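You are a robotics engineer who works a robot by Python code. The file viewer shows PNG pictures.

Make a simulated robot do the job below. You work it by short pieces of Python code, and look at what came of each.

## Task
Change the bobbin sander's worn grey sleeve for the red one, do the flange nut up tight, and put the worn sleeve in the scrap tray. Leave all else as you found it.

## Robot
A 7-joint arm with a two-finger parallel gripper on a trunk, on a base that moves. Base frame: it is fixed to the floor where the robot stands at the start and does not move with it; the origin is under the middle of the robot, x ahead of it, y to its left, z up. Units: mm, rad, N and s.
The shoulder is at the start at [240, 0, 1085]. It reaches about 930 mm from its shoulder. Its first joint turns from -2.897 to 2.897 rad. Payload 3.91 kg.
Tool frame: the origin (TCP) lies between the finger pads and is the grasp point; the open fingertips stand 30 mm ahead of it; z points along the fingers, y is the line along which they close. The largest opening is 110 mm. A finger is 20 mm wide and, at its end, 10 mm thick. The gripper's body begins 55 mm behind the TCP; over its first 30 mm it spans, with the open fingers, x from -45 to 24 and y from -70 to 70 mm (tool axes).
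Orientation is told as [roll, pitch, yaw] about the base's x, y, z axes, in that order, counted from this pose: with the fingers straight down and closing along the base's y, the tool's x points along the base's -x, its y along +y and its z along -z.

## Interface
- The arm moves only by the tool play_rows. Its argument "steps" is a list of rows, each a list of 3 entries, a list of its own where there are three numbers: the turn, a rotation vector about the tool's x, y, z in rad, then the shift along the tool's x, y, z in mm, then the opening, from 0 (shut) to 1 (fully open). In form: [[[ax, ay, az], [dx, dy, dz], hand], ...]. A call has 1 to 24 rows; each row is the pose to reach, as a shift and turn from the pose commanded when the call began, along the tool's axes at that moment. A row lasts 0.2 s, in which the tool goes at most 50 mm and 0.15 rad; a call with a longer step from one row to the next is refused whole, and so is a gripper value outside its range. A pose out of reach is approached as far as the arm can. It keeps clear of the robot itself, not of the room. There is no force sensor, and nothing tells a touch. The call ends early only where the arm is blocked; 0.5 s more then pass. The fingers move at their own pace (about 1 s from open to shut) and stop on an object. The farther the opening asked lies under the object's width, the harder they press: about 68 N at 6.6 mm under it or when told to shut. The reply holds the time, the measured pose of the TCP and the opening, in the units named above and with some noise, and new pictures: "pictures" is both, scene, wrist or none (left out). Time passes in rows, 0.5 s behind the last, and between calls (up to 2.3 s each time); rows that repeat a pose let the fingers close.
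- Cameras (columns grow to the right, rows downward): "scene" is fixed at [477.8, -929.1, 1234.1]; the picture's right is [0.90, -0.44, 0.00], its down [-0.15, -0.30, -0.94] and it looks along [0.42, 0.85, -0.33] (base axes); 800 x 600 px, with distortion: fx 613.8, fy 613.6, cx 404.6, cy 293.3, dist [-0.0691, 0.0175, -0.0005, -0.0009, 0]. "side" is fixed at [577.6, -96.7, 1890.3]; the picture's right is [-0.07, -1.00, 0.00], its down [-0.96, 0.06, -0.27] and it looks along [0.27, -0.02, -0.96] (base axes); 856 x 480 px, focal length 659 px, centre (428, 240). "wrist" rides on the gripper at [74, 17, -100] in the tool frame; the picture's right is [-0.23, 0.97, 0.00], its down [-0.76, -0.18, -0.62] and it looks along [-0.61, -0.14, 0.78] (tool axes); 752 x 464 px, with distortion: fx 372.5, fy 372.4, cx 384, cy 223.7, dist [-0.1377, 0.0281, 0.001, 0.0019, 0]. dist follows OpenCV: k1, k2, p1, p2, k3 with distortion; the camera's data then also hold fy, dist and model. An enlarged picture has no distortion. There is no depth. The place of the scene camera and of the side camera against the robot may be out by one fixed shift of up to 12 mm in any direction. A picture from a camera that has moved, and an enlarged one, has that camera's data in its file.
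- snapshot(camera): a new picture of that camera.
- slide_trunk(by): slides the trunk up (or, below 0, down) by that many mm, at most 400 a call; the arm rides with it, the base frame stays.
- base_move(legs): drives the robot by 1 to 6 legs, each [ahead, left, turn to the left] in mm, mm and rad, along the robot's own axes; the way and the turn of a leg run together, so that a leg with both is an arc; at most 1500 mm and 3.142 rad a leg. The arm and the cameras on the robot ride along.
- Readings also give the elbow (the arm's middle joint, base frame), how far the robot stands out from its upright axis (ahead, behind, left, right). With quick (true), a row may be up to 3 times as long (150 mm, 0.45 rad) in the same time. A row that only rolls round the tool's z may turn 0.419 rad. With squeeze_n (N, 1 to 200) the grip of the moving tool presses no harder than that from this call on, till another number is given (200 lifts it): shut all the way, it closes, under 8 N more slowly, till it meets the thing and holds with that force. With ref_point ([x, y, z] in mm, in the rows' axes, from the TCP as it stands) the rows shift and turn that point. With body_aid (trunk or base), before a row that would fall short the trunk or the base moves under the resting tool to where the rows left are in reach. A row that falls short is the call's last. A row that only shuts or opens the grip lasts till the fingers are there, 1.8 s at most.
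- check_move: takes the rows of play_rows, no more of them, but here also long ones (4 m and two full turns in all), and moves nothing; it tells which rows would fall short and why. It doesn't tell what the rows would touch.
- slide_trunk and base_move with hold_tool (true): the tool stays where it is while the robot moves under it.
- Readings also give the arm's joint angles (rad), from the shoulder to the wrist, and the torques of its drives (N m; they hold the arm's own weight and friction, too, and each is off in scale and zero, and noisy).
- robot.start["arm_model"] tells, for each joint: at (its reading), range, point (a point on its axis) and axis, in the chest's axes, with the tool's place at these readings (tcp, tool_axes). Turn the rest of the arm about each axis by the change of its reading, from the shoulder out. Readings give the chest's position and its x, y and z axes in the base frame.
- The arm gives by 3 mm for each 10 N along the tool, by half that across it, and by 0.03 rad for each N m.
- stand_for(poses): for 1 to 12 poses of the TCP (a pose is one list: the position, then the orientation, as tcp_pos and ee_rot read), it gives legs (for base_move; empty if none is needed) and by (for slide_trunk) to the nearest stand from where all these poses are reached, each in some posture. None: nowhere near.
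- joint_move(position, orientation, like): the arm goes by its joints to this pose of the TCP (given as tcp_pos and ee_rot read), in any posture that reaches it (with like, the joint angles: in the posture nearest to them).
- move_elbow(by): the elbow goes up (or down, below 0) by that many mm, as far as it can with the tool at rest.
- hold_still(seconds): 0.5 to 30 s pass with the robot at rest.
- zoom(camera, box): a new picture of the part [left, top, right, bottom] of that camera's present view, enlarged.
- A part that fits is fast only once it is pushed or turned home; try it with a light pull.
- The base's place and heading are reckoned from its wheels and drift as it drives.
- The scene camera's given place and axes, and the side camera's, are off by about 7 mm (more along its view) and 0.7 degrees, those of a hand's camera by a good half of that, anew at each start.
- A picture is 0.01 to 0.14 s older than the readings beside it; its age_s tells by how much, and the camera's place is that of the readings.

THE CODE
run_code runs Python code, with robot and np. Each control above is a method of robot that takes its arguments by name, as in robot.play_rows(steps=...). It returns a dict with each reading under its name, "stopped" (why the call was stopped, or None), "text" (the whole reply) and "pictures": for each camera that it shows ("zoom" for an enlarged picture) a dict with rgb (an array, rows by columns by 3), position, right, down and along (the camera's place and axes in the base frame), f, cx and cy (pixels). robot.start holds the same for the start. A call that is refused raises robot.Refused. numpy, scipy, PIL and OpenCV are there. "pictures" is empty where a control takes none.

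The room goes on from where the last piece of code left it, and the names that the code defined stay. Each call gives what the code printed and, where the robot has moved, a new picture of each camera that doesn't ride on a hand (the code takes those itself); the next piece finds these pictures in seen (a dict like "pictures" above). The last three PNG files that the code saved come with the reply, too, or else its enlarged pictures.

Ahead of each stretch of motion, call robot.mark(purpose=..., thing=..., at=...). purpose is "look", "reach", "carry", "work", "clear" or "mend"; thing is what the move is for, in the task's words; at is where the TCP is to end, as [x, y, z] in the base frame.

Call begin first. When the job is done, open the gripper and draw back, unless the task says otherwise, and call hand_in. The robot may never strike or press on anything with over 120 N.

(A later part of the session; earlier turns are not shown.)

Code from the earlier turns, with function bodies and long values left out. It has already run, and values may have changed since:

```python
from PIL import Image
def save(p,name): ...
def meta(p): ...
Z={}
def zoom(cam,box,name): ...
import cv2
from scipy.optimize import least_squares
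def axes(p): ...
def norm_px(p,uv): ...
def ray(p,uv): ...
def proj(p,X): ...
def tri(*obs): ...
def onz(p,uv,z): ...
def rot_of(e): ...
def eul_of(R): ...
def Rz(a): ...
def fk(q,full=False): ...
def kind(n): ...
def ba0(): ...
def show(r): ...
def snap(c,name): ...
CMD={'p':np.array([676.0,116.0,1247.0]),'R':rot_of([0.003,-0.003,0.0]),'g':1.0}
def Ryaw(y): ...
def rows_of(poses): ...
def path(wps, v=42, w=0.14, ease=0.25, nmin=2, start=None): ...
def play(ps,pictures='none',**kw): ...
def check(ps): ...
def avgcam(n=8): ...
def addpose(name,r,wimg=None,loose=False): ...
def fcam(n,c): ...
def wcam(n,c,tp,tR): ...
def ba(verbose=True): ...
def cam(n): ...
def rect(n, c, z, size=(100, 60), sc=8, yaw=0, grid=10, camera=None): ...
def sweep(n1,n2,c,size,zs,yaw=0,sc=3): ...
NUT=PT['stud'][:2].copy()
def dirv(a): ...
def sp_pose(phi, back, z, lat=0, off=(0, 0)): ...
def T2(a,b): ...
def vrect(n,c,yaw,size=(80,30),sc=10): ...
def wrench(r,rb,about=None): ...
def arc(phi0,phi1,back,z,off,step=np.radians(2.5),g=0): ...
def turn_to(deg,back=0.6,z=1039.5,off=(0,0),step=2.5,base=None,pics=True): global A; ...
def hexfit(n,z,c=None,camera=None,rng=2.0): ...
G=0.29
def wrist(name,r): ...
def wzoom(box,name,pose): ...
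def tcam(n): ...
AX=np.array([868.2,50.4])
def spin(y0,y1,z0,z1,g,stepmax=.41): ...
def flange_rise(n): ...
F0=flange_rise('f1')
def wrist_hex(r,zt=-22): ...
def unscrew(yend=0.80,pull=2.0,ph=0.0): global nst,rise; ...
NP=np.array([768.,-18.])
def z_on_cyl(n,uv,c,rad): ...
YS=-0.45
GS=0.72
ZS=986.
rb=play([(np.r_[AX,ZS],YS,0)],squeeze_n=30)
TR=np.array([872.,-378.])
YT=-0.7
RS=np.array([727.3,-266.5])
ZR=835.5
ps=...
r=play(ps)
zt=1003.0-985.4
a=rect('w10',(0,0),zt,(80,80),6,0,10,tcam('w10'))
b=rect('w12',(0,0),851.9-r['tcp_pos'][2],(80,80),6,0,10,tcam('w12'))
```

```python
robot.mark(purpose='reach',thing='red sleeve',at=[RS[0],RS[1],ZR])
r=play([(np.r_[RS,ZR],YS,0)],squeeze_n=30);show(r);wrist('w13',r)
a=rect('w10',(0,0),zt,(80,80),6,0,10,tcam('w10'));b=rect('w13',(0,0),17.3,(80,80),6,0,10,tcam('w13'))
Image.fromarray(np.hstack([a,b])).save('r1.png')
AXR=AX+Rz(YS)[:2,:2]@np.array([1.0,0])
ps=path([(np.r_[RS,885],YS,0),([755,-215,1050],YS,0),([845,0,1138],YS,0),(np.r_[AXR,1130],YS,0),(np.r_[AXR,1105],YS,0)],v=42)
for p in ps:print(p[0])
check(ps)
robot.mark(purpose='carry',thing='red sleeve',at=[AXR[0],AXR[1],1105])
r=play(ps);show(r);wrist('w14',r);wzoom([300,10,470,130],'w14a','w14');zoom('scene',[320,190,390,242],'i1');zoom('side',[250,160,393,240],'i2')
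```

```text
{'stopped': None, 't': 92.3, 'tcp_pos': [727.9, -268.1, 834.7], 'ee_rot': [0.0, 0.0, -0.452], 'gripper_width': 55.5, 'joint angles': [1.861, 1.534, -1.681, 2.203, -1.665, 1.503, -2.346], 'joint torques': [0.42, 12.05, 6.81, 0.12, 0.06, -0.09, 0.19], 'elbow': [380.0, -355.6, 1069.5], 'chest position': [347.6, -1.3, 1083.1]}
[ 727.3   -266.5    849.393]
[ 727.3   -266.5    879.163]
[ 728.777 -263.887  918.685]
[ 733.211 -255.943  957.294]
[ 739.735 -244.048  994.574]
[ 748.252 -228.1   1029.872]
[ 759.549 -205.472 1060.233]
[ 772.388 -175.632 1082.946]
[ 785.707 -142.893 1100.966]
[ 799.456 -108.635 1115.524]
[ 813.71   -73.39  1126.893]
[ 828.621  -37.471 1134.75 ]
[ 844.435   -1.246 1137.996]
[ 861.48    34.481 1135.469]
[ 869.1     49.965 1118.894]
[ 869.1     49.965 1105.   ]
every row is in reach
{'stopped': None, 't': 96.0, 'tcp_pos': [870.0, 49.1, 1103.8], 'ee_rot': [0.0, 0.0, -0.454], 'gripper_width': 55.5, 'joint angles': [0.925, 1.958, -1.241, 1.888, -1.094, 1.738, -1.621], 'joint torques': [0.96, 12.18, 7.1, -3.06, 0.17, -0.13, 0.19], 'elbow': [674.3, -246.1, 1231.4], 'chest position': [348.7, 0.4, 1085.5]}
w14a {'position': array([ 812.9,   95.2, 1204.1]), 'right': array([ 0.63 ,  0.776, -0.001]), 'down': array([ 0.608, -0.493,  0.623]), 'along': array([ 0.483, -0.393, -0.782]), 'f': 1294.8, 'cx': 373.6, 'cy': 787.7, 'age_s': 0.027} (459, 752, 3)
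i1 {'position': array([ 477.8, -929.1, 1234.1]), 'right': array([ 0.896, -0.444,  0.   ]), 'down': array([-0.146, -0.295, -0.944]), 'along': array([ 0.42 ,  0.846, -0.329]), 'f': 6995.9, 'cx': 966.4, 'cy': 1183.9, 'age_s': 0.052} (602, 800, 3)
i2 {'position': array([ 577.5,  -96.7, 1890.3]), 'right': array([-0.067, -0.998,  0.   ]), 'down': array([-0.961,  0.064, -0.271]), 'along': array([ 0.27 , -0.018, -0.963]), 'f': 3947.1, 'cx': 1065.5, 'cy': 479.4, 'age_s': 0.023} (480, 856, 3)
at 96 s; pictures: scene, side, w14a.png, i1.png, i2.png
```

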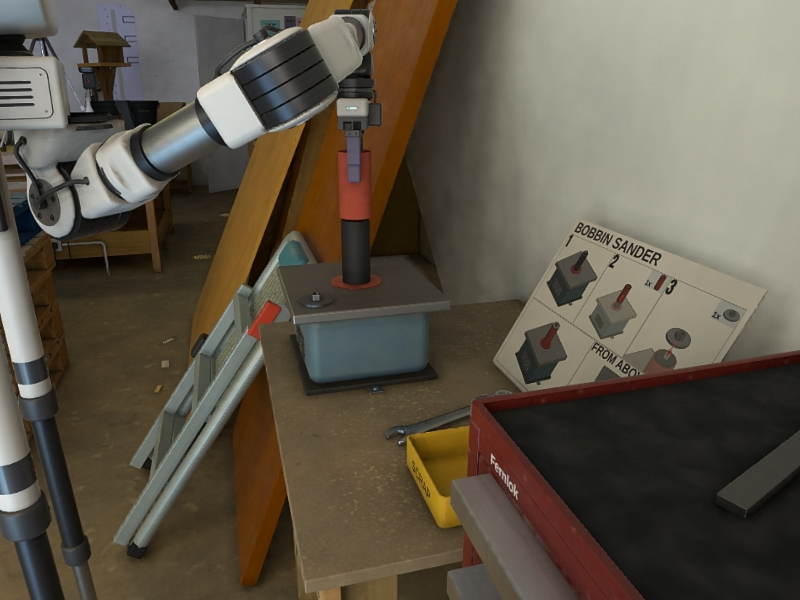

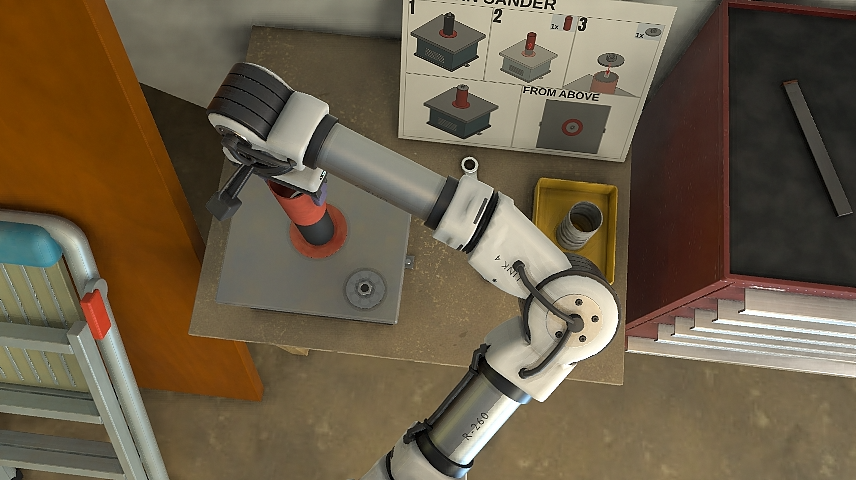

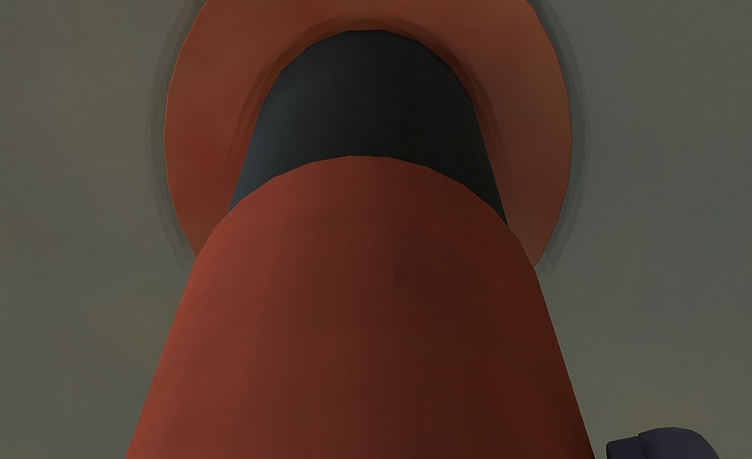

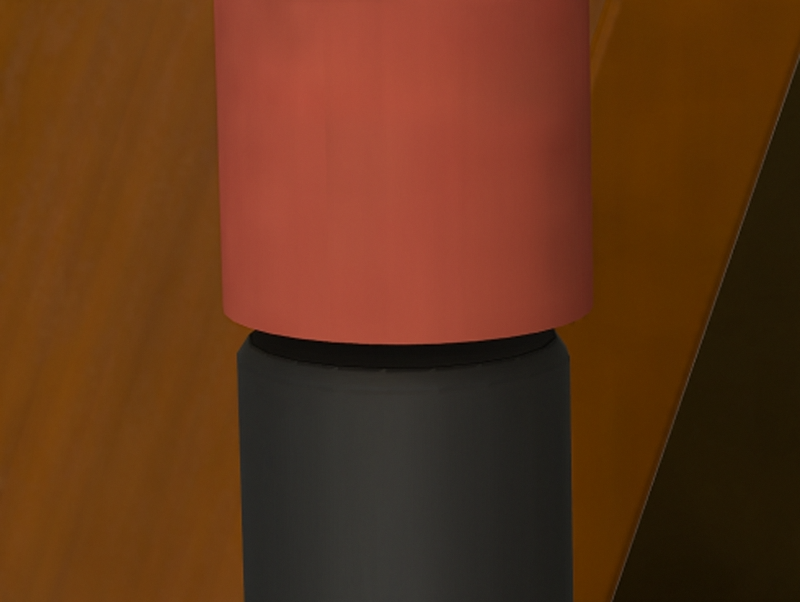

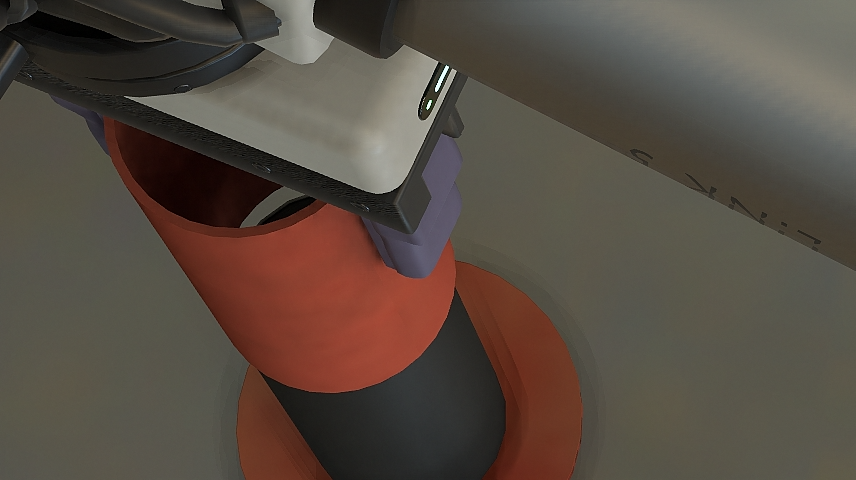

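```python
def red_edge_fit(n,z,angs,R=27.8,c0=None):
    c0=NUT if c0 is None else c0;rgb=Z[n]['rgb'].astype(np.float32);red=rgb[...,0]-rgb[...,1];pts=[]
    from scipy.ndimage import map_coordinates as mc
    for a in np.radians(angs):
        rr=np.arange(23,33,.05);X=np.c_[c0[0]+rr*np.cos(a),c0[1]+rr*np.sin(a),np.full_like(rr,z)];uv=proj(cam(n),X)
        v=mc(red,[uv[:,1],uv[:,0]],order=1);g=np.convolve(np.diff(v),np.ones(5),'same');i=g.argmin();pts.append(X[i,:2])
    pts=np.array(pts);s=least_squares(lambda c:np.linalg.norm(pts-c,axis=1)-R,c0,loss='soft_l1',f_scale=.2);return s.x,np.std(s.fun)
print(z_on_cyl('i1',(408,345),NUT,27.8),z_on_cyl('i1',(404,368),NUT,23))
for z in(1007,1008):print(z,red_edge_fit('i2',z,np.arange(140,280,5.)))
# reference: worn sleeve and drum as they stood
def circ(im,c,R,sc,col):
    H,W=im.shape[:2];cv2.circle(im,(int((W/2+c[0]*sc)*16),int((H/2-c[1]*sc)*16)),int(R*sc*16),col,1,cv2.LINE_AA,4);return im
a=circ(rect('h1',NUT,1003.5,(70,70),7,0,0),(0,0),27.8,7,(0,255,0));b=circ(rect('i2',NUT,1007.5,(70,70),7,0,0),(0,0),27.8,7,(0,255,0))
Image.fromarray(np.hstack([a,b])).save('r1.png');print(NUT,T2(('h1',(321,263)),('h2',(400,192))))
```

```text
[ 858.495   24.244 1008.294] [ 859.671   28.946 1003.779]
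1007 (array([868.684,  49.201]), np.float64(1.0543133718618989))
1008 (array([868.366,  49.076]), np.float64(0.8964013297758008))
[868.601  50.144] (array([ 867.933,   50.011, 1020.761]), [0.1, 0.1])
at 96 s; pictures: r1.png
```

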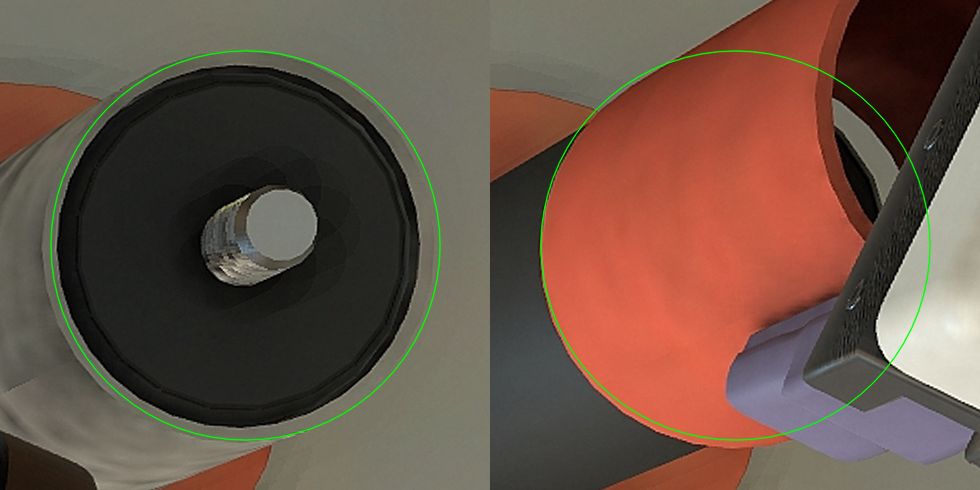

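```python
rb=r
AXR=AXR+[-0.45,1.0]
robot.mark(purpose='carry',thing='red sleeve',at=[AXR[0],AXR[1],1091])
r=play([(np.r_[AXR,z],YS,0) for z in(1103.5,1100,1096,1091)]);show(r);print(wrench(r,rb))
zoom('scene',[320,190,390,242],'i1');print(z_on_cyl('i1',(408,345),NUT,27.8))
```

```text
{'stopped': None, 't': 97.2, 'tcp_pos': [869.9, 50.3, 1090.4], 'ee_rot': [0.0, 0.0, -0.452], 'gripper_width': 55.5, 'joint angles': [0.927, 1.943, -1.258, 1.911, -1.112, 1.719, -1.613], 'joint torques': [0.45, 11.71, 6.86, -2.83, -0.06, -0.12, 0.24], 'elbow': [675.7, -248.2, 1228.7], 'chest position': [348.6, 0.4, 1085.5]}
(array([ 0.489,  0.609, -1.473, -0.213, -0.07 , -0.048]), np.float64(-0.047157664009814755))
i1 {'position': array([ 477.8, -929.1, 1234.1]), 'right': array([ 0.896, -0.444,  0.   ]), 'down': array([-0.146, -0.295, -0.944]), 'along': array([ 0.42 ,  0.846, -0.329]), 'f': 6995.9, 'cx': 966.4, 'cy': 1183.9, 'age_s': 0.052} (602, 800, 3)
[ 858.495   24.244 1008.294]
at 97 s; pictures: scene, side, i1.png
```

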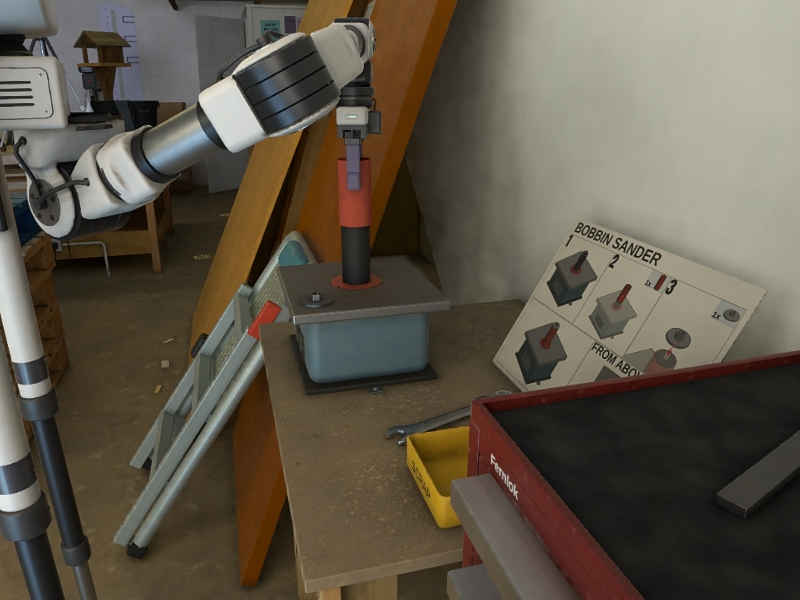

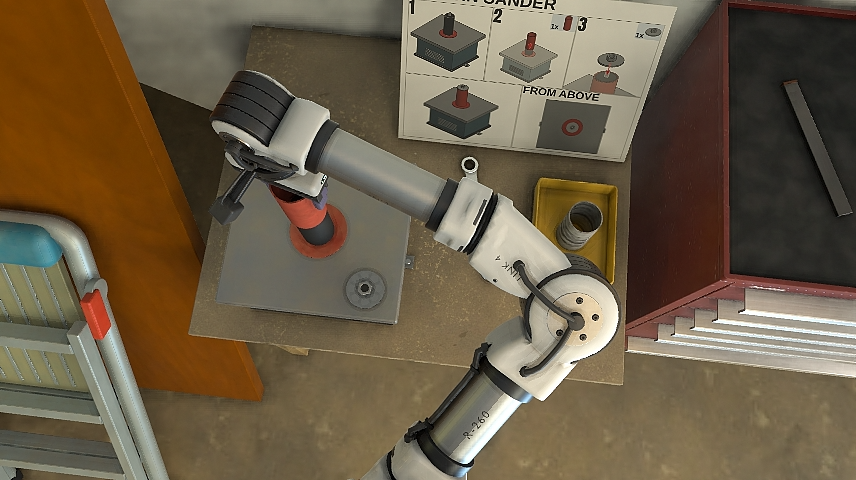

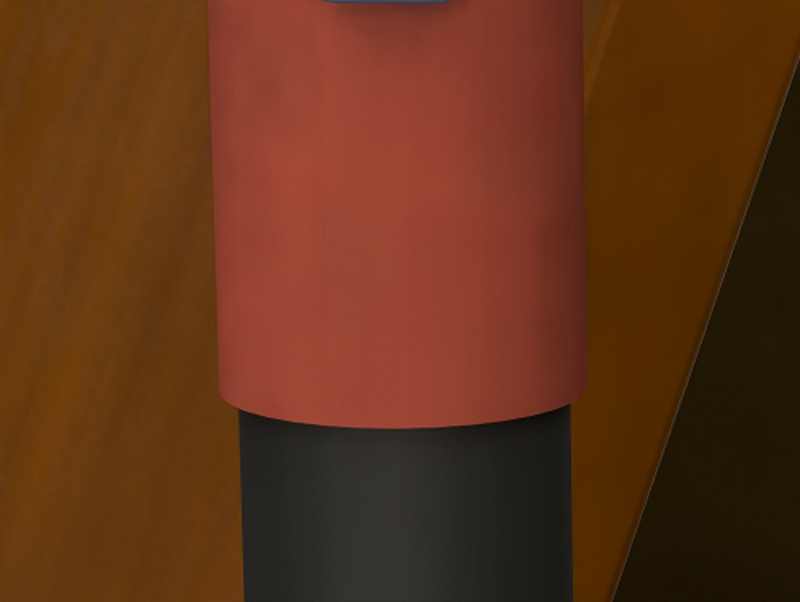

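```python
robot.mark(purpose='carry',thing='red sleeve',at=[AXR[0],AXR[1],986.8])
r=play([(np.r_[AXR+[0.15,0],z],YS,0) for z in(1082,1068,1052,1036,1020,1006,996,990,986.8)]);show(r);print(wrench(r,rb))
zoom('scene',[290,190,430,295],'i3');wrist('w15',r)
print(z_on_cyl('i3',(381,546),NUT,27.8))
```

```text
{'stopped': None, 't': 99.3, 'tcp_pos': [869.8, 50.6, 986.2], 'ee_rot': [0.0, 0.0, -0.452], 'gripper_width': 55.5, 'joint angles': [0.93, 1.82, -1.433, 2.04, -1.286, 1.578, -1.564], 'joint torques': [0.64, 11.43, 6.44, -1.67, 0.03, -0.21, 0.16], 'elbow': [687.1, -262.4, 1180.9], 'chest position': [348.5, 0.4, 1085.5]}
(array([-1.563,  0.876, -4.173, -0.166, -0.454,  0.035]), np.float64(0.03679721235625518))
i3 {'position': array([ 477.8, -929.1, 1234.1]), 'right': array([ 0.896, -0.444,  0.   ]), 'down': array([-0.146, -0.295, -0.944]), 'along': array([ 0.42 ,  0.846, -0.329]), 'f': 3495.8, 'cx': 655.1, 'cy': 591.1, 'age_s': 0.035} (602, 800, 3)
[857.475  24.656 891.467]
at 99 s; pictures: scene, side, i3.png, w15.png
```

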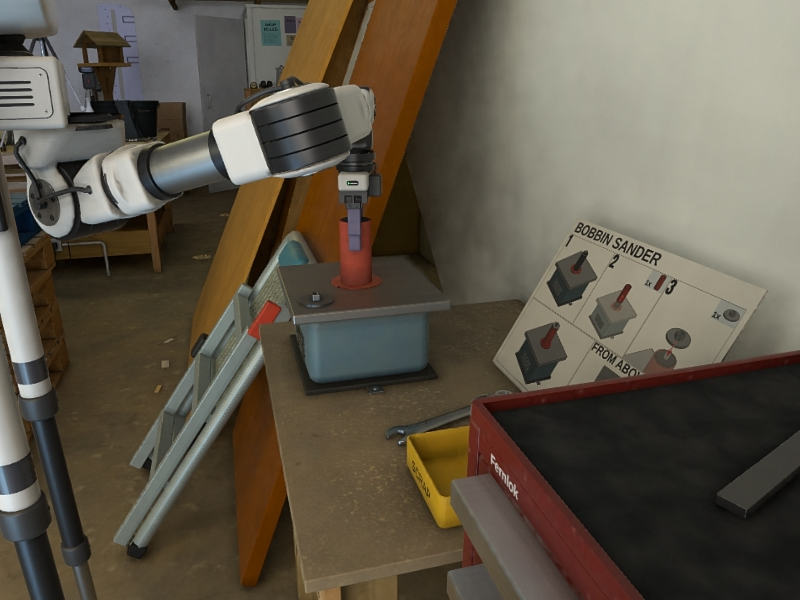

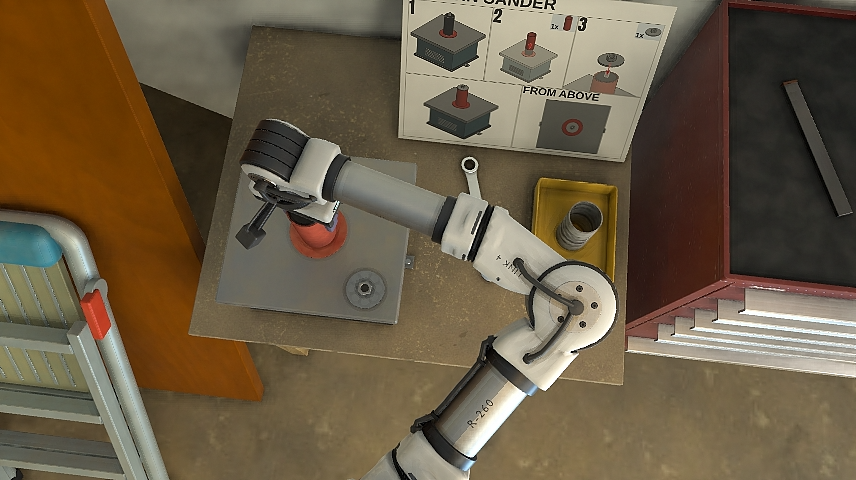

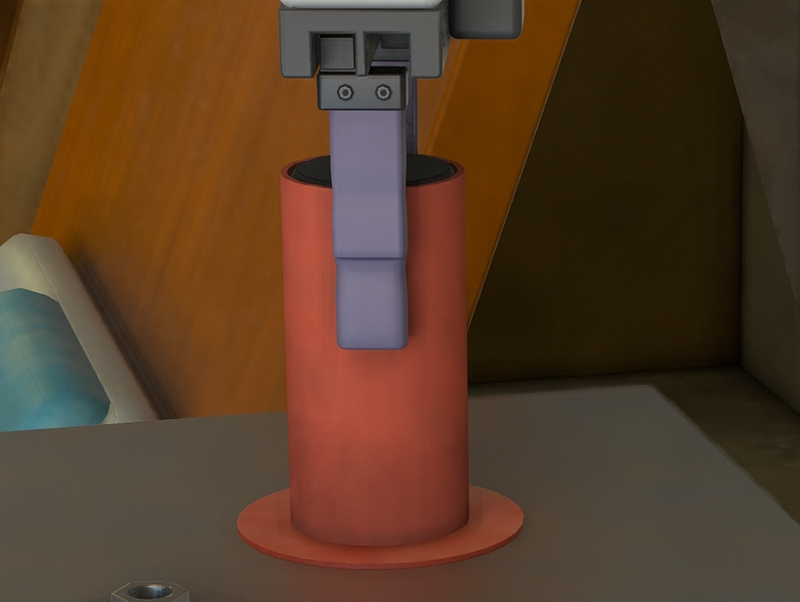

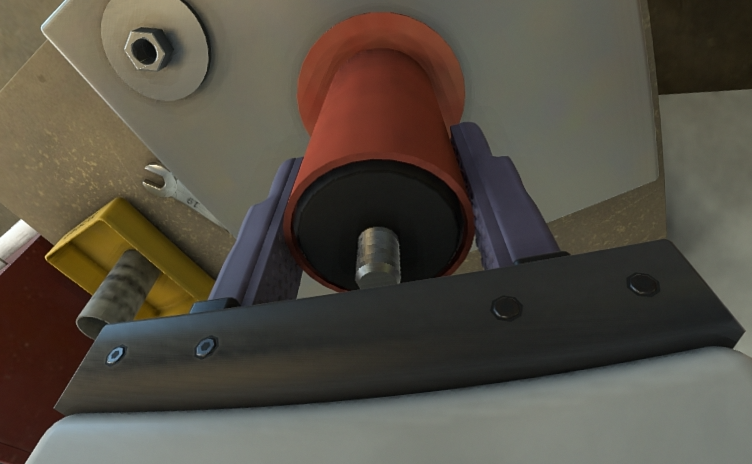

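```python
Z['h3']=robot.zoom(camera='side',box=[310,255,420,320])['pictures']['zoom']
h=hexfit('h3',902.8,NP,None,3);print(h);NP2=NP+h[2:];yN=np.radians(h[1]);print(NP2,yN)
robot.mark(purpose='clear',thing='red sleeve',at=[AXR[0],AXR[1],986.8])
r=play([(CMD['p'].copy(),YS,GS)],squeeze_n=200)
zG=925.2
ps=path([(np.r_[AX,1045],YS,GS),(np.r_[AX+[-22,-15],1075],-.2,.65),(np.r_[NP2+[22,15],1060],0.3,.45),(np.r_[NP2,985],yN-.04,G),(np.r_[NP2,945],yN,G),(np.r_[NP2,zG],yN,G)],v=36)
for p in ps:print(p)
check(ps)
robot.mark(purpose='reach',thing='flange nut',at=[NP2[0],NP2[1],zG])
r=play(ps);show(r);wrist('w16',r);wzoom([290,70,470,230],'w16a','w16');print(hexfit('w16a',-22,(0,0),tcam('w16a'),3));zoom('scene',[270,240,370,315],'g1')
```

```text
[53.506 41.     0.6   -1.   ]
[768.6 -19. ] 0.7155849933176751
(array([868.782,  50.948, 998.828]), np.float64(-0.45), np.float64(0.72))
(array([ 868.596,   50.771, 1024.602]), np.float64(-0.45), np.float64(0.72))
(array([ 864.769,   48.03 , 1057.571]), np.float64(-0.4115129480392907), np.float64(0.7099057071935192))
(array([ 853.309,   40.266, 1072.006]), np.float64(-0.2778647467766574), np.float64(0.673337303161779))
(array([ 840.426,   31.372, 1074.78 ]), np.float64(-0.1442193939866814), np.float64(0.631147621915569))
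(array([ 824.588,   20.141, 1072.582]), np.float64(-0.010573324368099997), np.float64(0.5804400295357487))
(array([ 808.221,    8.45 , 1068.298]), np.float64(0.12307274525040049), np.float64(0.5248583019993832))
(array([ 794.177,   -1.51 , 1062.27 ]), np.float64(0.2567188148690327), np.float64(0.46805269041073777))
(array([ 784.146,   -8.432, 1051.373]), np.float64(0.39036432347582467), np.float64(0.4099033006290421))
(array([ 775.632,  -14.234, 1029.296]), np.float64(0.5240113247420638), np.float64(0.3473487847337345))
(array([769.272, -18.546, 997.334]), np.float64(0.6477940353249443), np.float64(0.29572328068847187))
(array([768.6  , -19.   , 963.003]), np.float64(0.7056223218472495), np.float64(0.29))
(array([768.6  , -19.   , 937.228]), np.float64(0.7155849933176751), np.float64(0.29))
(array([768.6, -19. , 925.2]), np.float64(0.7155849933176751), np.float64(0.29))
every row is in reach
{'stopped': None, 't': 103.5, 'tcp_pos': [767.7, -19.1, 924.3], 'ee_rot': [0.002, -0.001, 0.718], 'gripper_width': 32.2, 'joint angles': [1.258, 1.587, -1.431, 2.41, -1.457, 1.649, -2.704], 'joint torques': [0.73, 11.0, 5.72, -0.75, 0.09, -0.09, 0.25], 'elbow': [593.4, -333.4, 1096.2], 'chest position': [348.5, 0.4, 1085.7]}
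w16a {'position': array([ 701.5,  -54.8, 1023.8]), 'right': array([-0.47 ,  0.883,  0.003]), 'down': array([0.69 , 0.365, 0.625]), 'along': array([ 0.55 ,  0.296, -0.781]), 'f': 1031.3, 'cx': 388.2, 'cy': 441.1, 'age_s': 0.026} (459, 752, 3)
[43.703  0.     2.    -0.8  ]
g1 {'position': array([ 477.8, -929.1, 1234.1]), 'right': array([ 0.896, -0.444,  0.   ]), 'down': array([-0.146, -0.295, -0.944]), 'along': array([ 0.42 ,  0.846, -0.329]), 'f': 4889.4, 'cx': 1075.7, 'cy': 426.9, 'age_s': 0.051} (602, 800, 3)
at 103 s; pictures: scene, side, w16.png, w16a.png, g1.png
```

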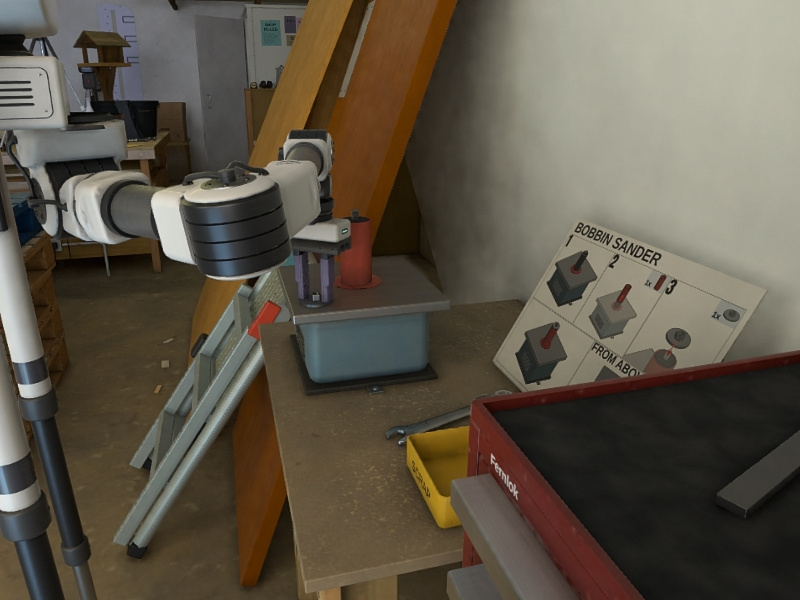

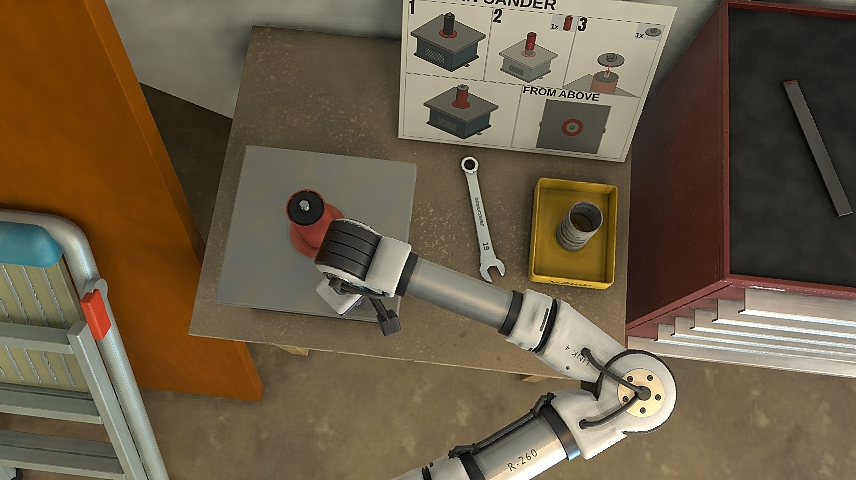

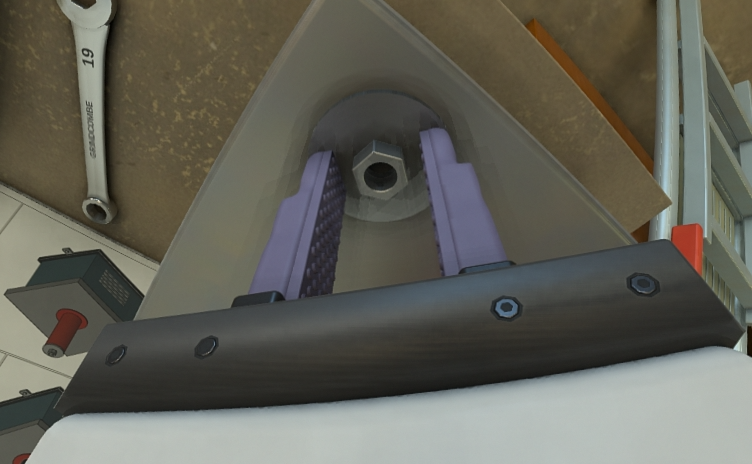

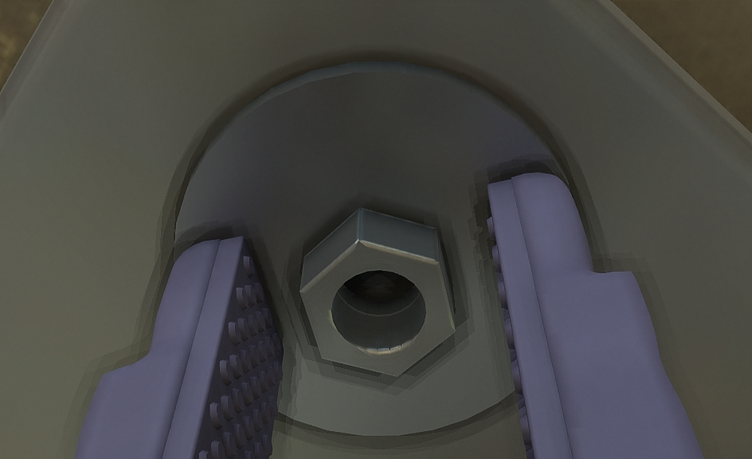

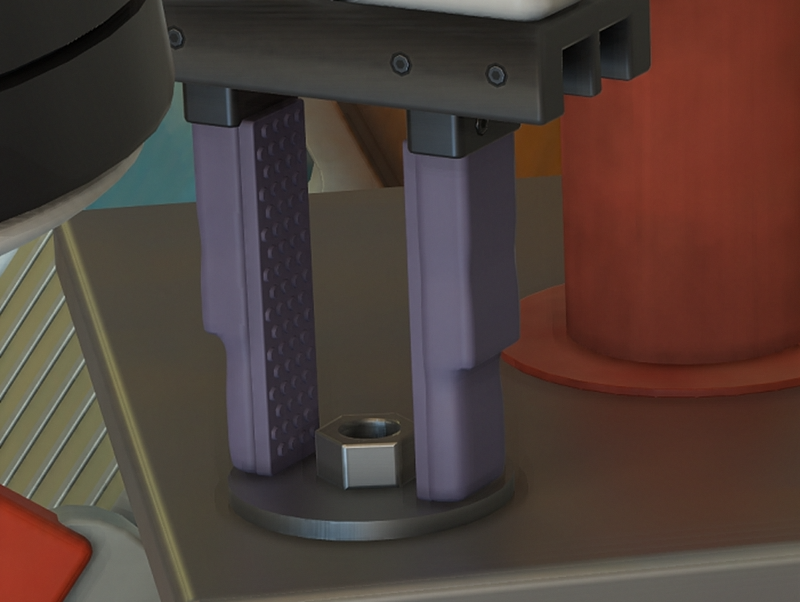

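```python
NP3=NP2+Rz(yN)[:2,:2]@np.array([1.5,-0.2])
robot.mark(purpose='reach',thing='flange nut',at=[NP3[0],NP3[1],zG])
r=play([(np.r_[NP3,zG],yN,G),(np.r_[NP3,zG],yN,0)]);show(r)
YA=0.8;zH=1061.0
ps=path([(np.r_[NP3,965],yN,0),(np.r_[NP3+[14,9],1045],yN+.02,0),(np.r_[AX+[-28,-19],1078],YA,0),(np.r_[AX,1072],YA,0),(np.r_[AX,zH],YA,0)],v=32)
for p in ps:print(p[0])
print(r['gripper_width'])
if r['gripper_width']<19:
    robot.mark(purpose='carry',thing='flange nut',at=[AX[0],AX[1],zH])
    r=play(ps);show(r);wrist('w17',r);wzoom([290,70,470,230],'w17a','w17');print(hexfit('w17a',-22,(0,0),tcam('w17a'),3));zoom('scene',[320,180,390,232],'j1');zoom('side',[250,160,393,240],'j2')
```

```text
{'stopped': None, 't': 104.3, 'tcp_pos': [769.8, -19.3, 923.4], 'ee_rot': [0.0, -0.004, 0.718], 'gripper_width': 18.4, 'joint angles': [1.255, 1.587, -1.433, 2.405, -1.457, 1.649, -2.705], 'joint torques': [0.26, 11.1, 5.87, -0.7, 0.01, -0.06, 0.27], 'elbow': [593.1, -334.0, 1096.1], 'chest position': [348.6, 0.5, 1085.6]}
[769.863 -18.167 935.762]
[769.863 -18.167 958.395]
[771.169 -17.344 988.508]
[ 775.763  -14.419 1018.17 ]
[ 784.554   -8.706 1046.354]
[ 803.582    4.993 1064.92 ]
[ 826.304   21.526 1075.717]
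[ 850.856   38.704 1077.366]
[ 868.2     50.4   1071.564]
[ 868.2   50.4 1061. ]
18.4
{'stopped': None, 't': 106.9, 'tcp_pos': [868.7, 51.0, 1059.9], 'ee_rot': [-0.005, 0.0, 0.805], 'gripper_width': 18.3, 'joint angles': [0.899, 1.808, -1.239, 1.958, -1.222, 1.777, -2.812], 'joint torques': [0.37, 12.34, 7.13, -2.46, 0.02, -0.11, 0.16], 'elbow': [687.1, -251.5, 1179.4], 'chest position': [348.2, -1.7, 1084.0]}
w17a {'position': array([ 805.4,    8.9, 1160.6]), 'right': array([-0.542,  0.84 , -0.003]), 'down': array([0.656, 0.425, 0.624]), 'along': array([ 0.525,  0.336, -0.782]), 'f': 1031.3, 'cx': 388.2, 'cy': 441.1, 'age_s': 0.042} (459, 752, 3)
[37.578  0.     0.    -0.8  ]
j1 {'position': array([ 477.8, -929.1, 1234.1]), 'right': array([ 0.896, -0.444,  0.   ]), 'down': array([-0.146, -0.295, -0.944]), 'along': array([ 0.42 ,  0.846, -0.329]), 'f': 6987.4, 'cx': 966.1, 'cy': 1296.8, 'age_s': 0.034} (602, 800, 3)
j2 {'position': array([ 577.5,  -96.7, 1890.3]), 'right': array([-0.067, -0.998,  0.   ]), 'down': array([-0.961,  0.064, -0.271]), 'along': array([ 0.27 , -0.018, -0.963]), 'f': 3947.1, 'cx': 1065.5, 'cy': 479.4, 'age_s': 0.038} (480, 856, 3)
at 107 s; pictures: scene, side, w17a.png, j1.png, j2.png
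```

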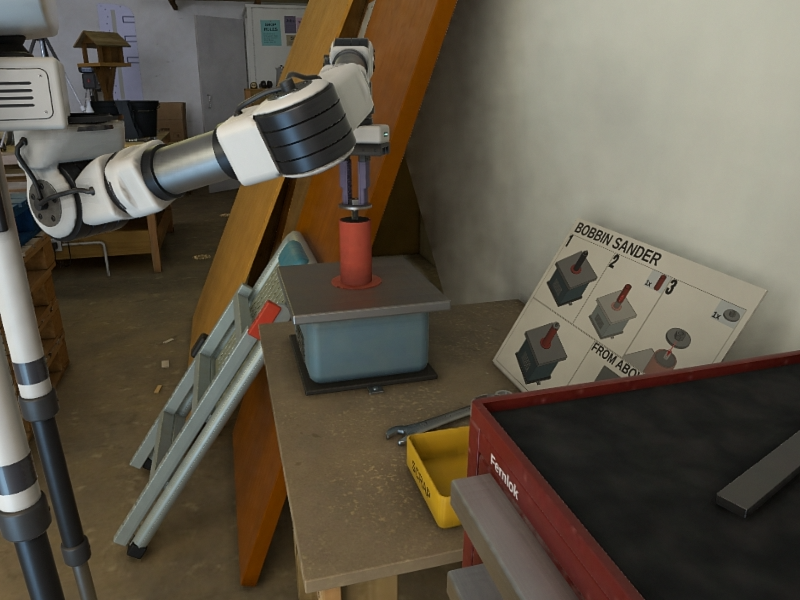

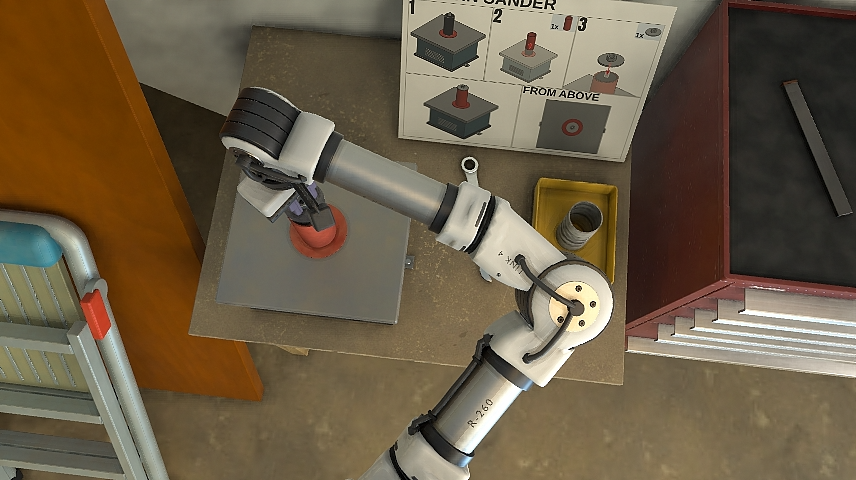

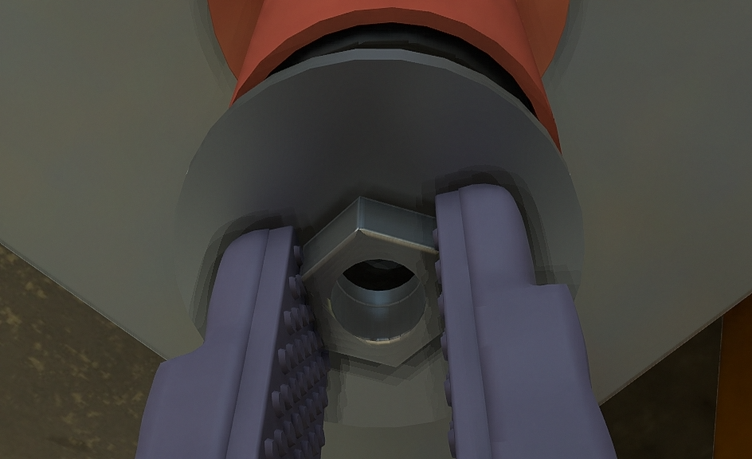

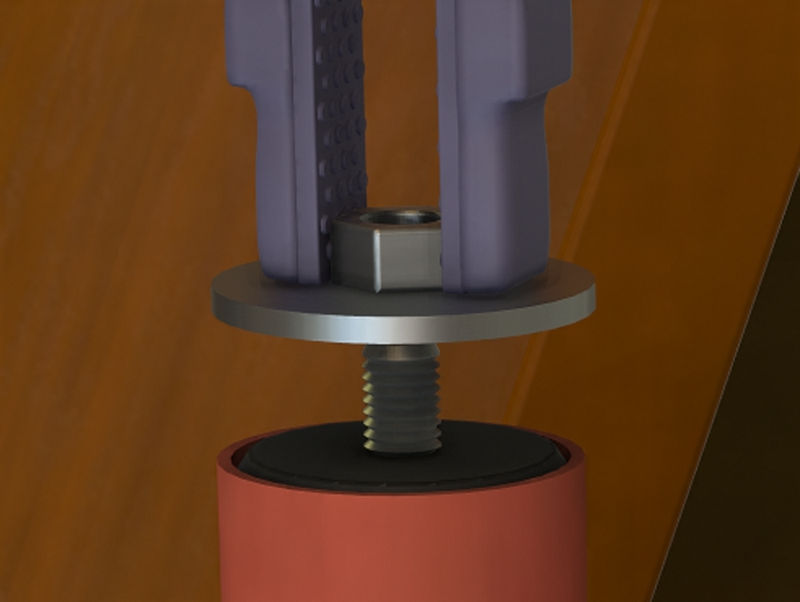

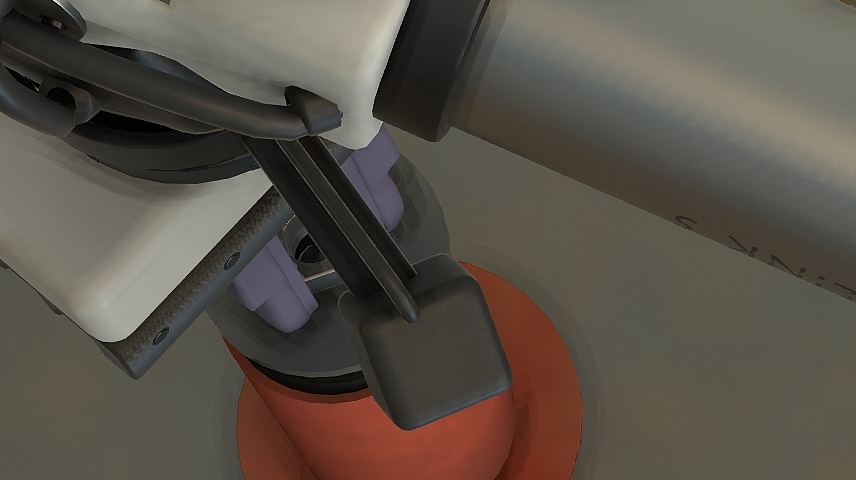

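```python
AXC=np.array([867.95,50.05])
zb=z_on_cyl('j1',(404,345),AXC,29)[2];print(zb)
a=circ(rect('j2',AXC,zb,(70,70),8,0,0),(0,0),29.0,8,(0,255,0));b=circ(rect('e1' if False else 'a1',AXC,1003.7,(70,70),8,0,0),(0,0),29.0,8,(0,255,0))
Image.fromarray(np.hstack([a,b])).save('r1.png')
zt=1003.4-1059.9
a=circ(rect('w17',(0,0),zt,(80,80),6,0,0,tcam('w17')),(0,0),27.8,6,(0,255,0));b=circ(rect('w17',(0,0),zb-1059.9,(80,80),6,0,0,tcam('w17')),(0,0),29,6,(0,255,0))
Image.fromarray(np.hstack([a,b])).save('r2.png')
```

```text
1025.6807586780628
at 107 s; pictures: r1.png, r2.png
```

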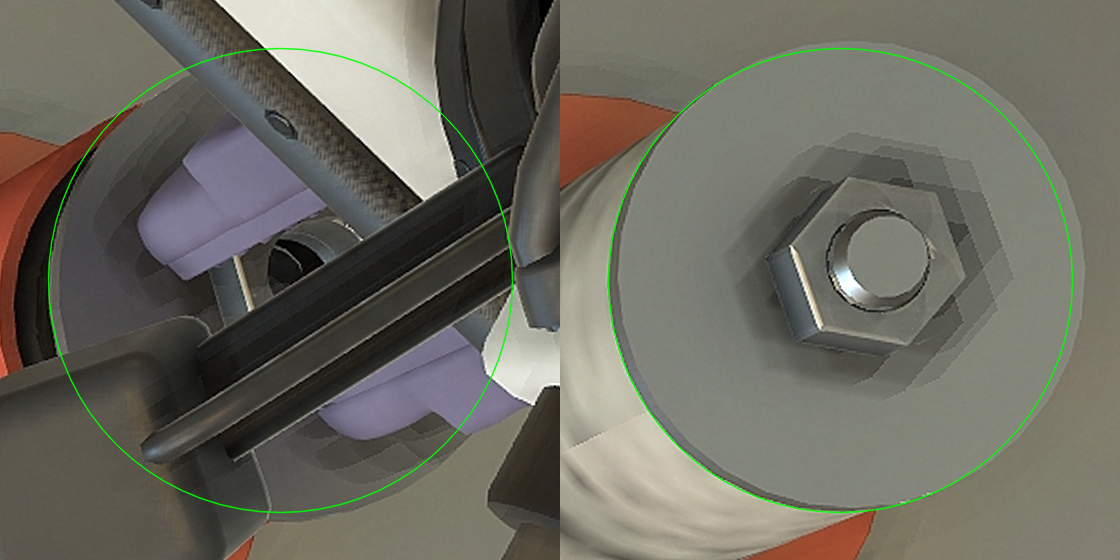

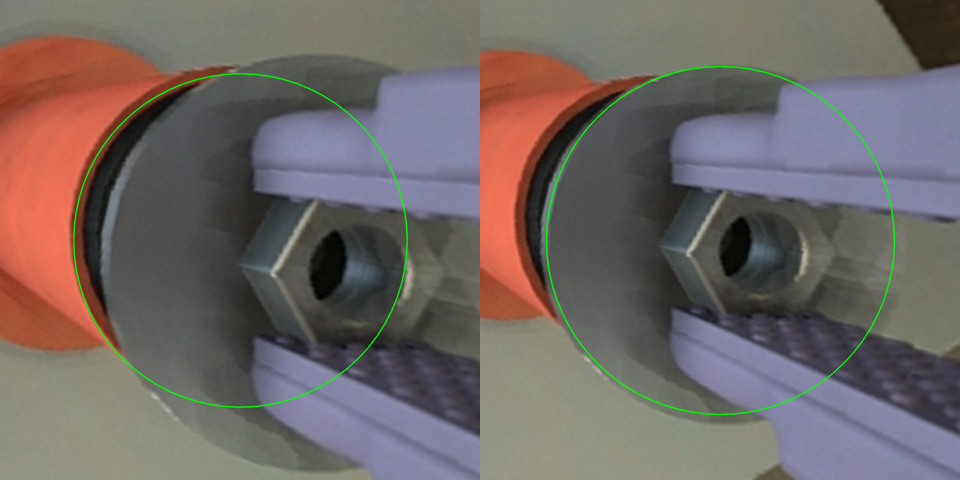

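```python
rb=r;AXN=AX+[-0.3,1.15]
robot.mark(purpose='carry',thing='flange nut',at=[AXN[0],AXN[1],1045.5])
r=play([(np.r_[AXN,z],YA,0) for z in(1059,1056,1052.5,1049,1045.5)]);show(r);print(wrench(r,rb))
zoom('scene',[315,165,395,235],'f2');rise=flange_rise('f2')-F0;print(rise)
```

```text
{'stopped': None, 't': 108.1, 'tcp_pos': [867.8, 51.1, 1044.8], 'ee_rot': [-0.003, 0.0, 0.805], 'gripper_width': 18.4, 'joint angles': [0.901, 1.789, -1.264, 1.979, -1.246, 1.756, -2.805], 'joint torques': [0.73, 12.52, 7.17, -1.83, -0.23, -0.26, 0.24], 'elbow': [690.4, -255.6, 1173.3], 'chest position': [348.2, -1.7, 1083.9]}
(array([-0.71 ,  0.166, -1.606, -0.015, -0.394, -0.078]), np.float64(-0.0774024009413177))
f2 {'position': array([ 477.8, -929.1, 1234.1]), 'right': array([ 0.896, -0.444,  0.   ]), 'down': array([-0.146, -0.295, -0.944]), 'along': array([ 0.42 ,  0.846, -0.329]), 'f': 5235.3, 'cx': 824.5, 'cy': 1099.0, 'age_s': 0.034} (602, 800, 3)
6.861374140384555
at 108 s; pictures: scene, side, f2.png
```

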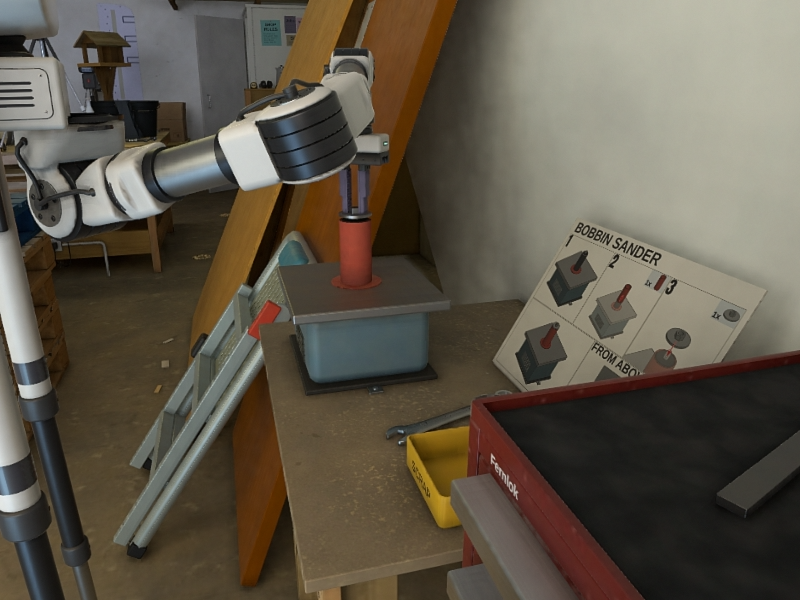

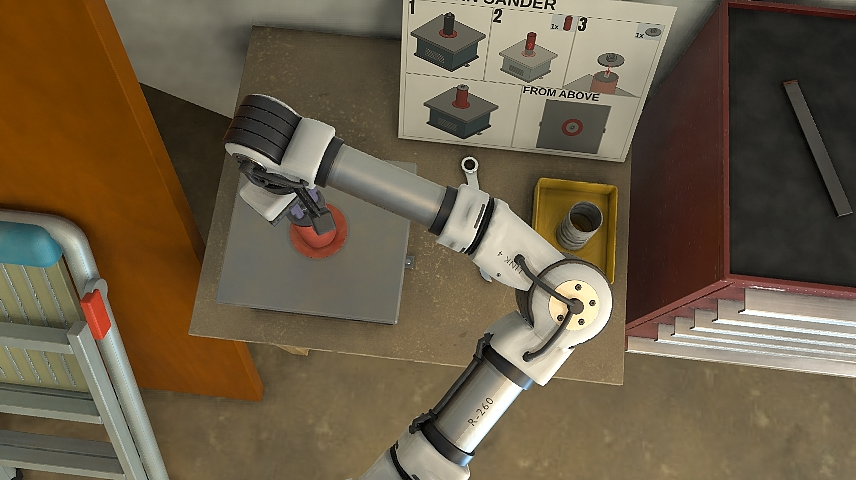

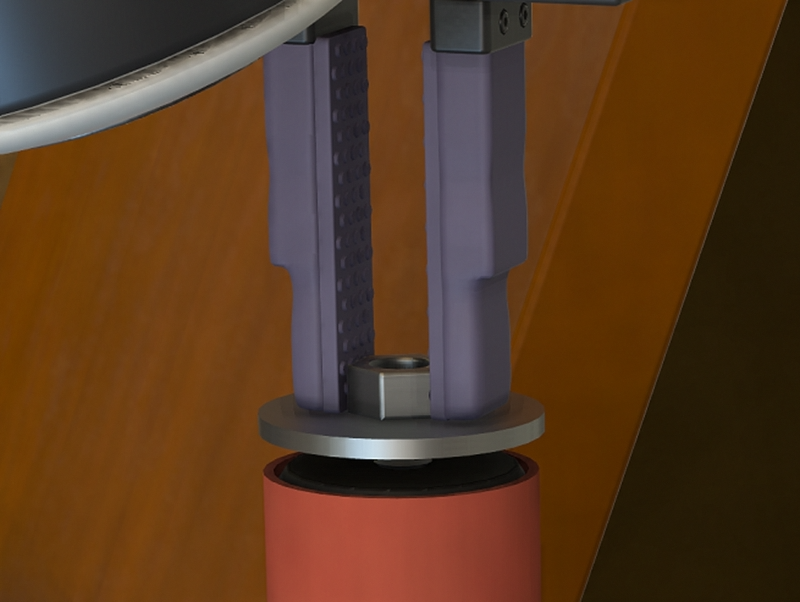

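```python
AX=AX+[-0.2,0.5]
YE=-4.85;dz=1.75*(YA-YE)/2/np.pi
ps=[(np.r_[AXN,1044.2],YA,0)]+spin(YA,YE,1044.2,1044.2-dz,0)
robot.mark(purpose='work',thing='flange nut',at=ps[-1][0].tolist())
r=play(ps);show(r)
zoom('scene',[315,165,395,235],'f2');new=flange_rise('f2')-F0;print(new,new-rise,dz);rise=new
wrist('w7',r);wzoom([290,70,470,230],'w7a','w7')
```

```text
{'stopped': None, 't': 111.6, 'tcp_pos': [868.0, 51.5, 1043.5], 'ee_rot': [-0.003, -0.002, 1.437], 'gripper_width': 18.3, 'joint angles': [0.951, 1.972, -1.377, 1.981, -1.127, 1.574, 2.775], 'joint torques': [2.03, 11.24, 4.3, -2.79, -0.7, 0.4, 0.26], 'elbow': [666.4, -250.3, 1233.0], 'chest position': [347.8, -1.4, 1083.8]}
f2 {'position': array([ 477.8, -929.1, 1234.1]), 'right': array([ 0.896, -0.444,  0.   ]), 'down': array([-0.146, -0.295, -0.944]), 'along': array([ 0.42 ,  0.846, -0.329]), 'f': 5235.3, 'cx': 824.5, 'cy': 1099.0, 'age_s': 0.05} (602, 800, 3)
5.179475290703067 -1.6818988496814882 1.573644499821115
w7a {'position': array([ 841.4,  -20.9, 1144.8]), 'right': array([-0.934,  0.357, -0.003]), 'down': array([0.278, 0.73 , 0.624]), 'along': array([ 0.225,  0.582, -0.781]), 'f': 1031.3, 'cx': 388.2, 'cy': 441.1, 'age_s': 0.025} (459, 752, 3)
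at 112 s; pictures: scene, side, f2.png, w7.png, w7a.png
```

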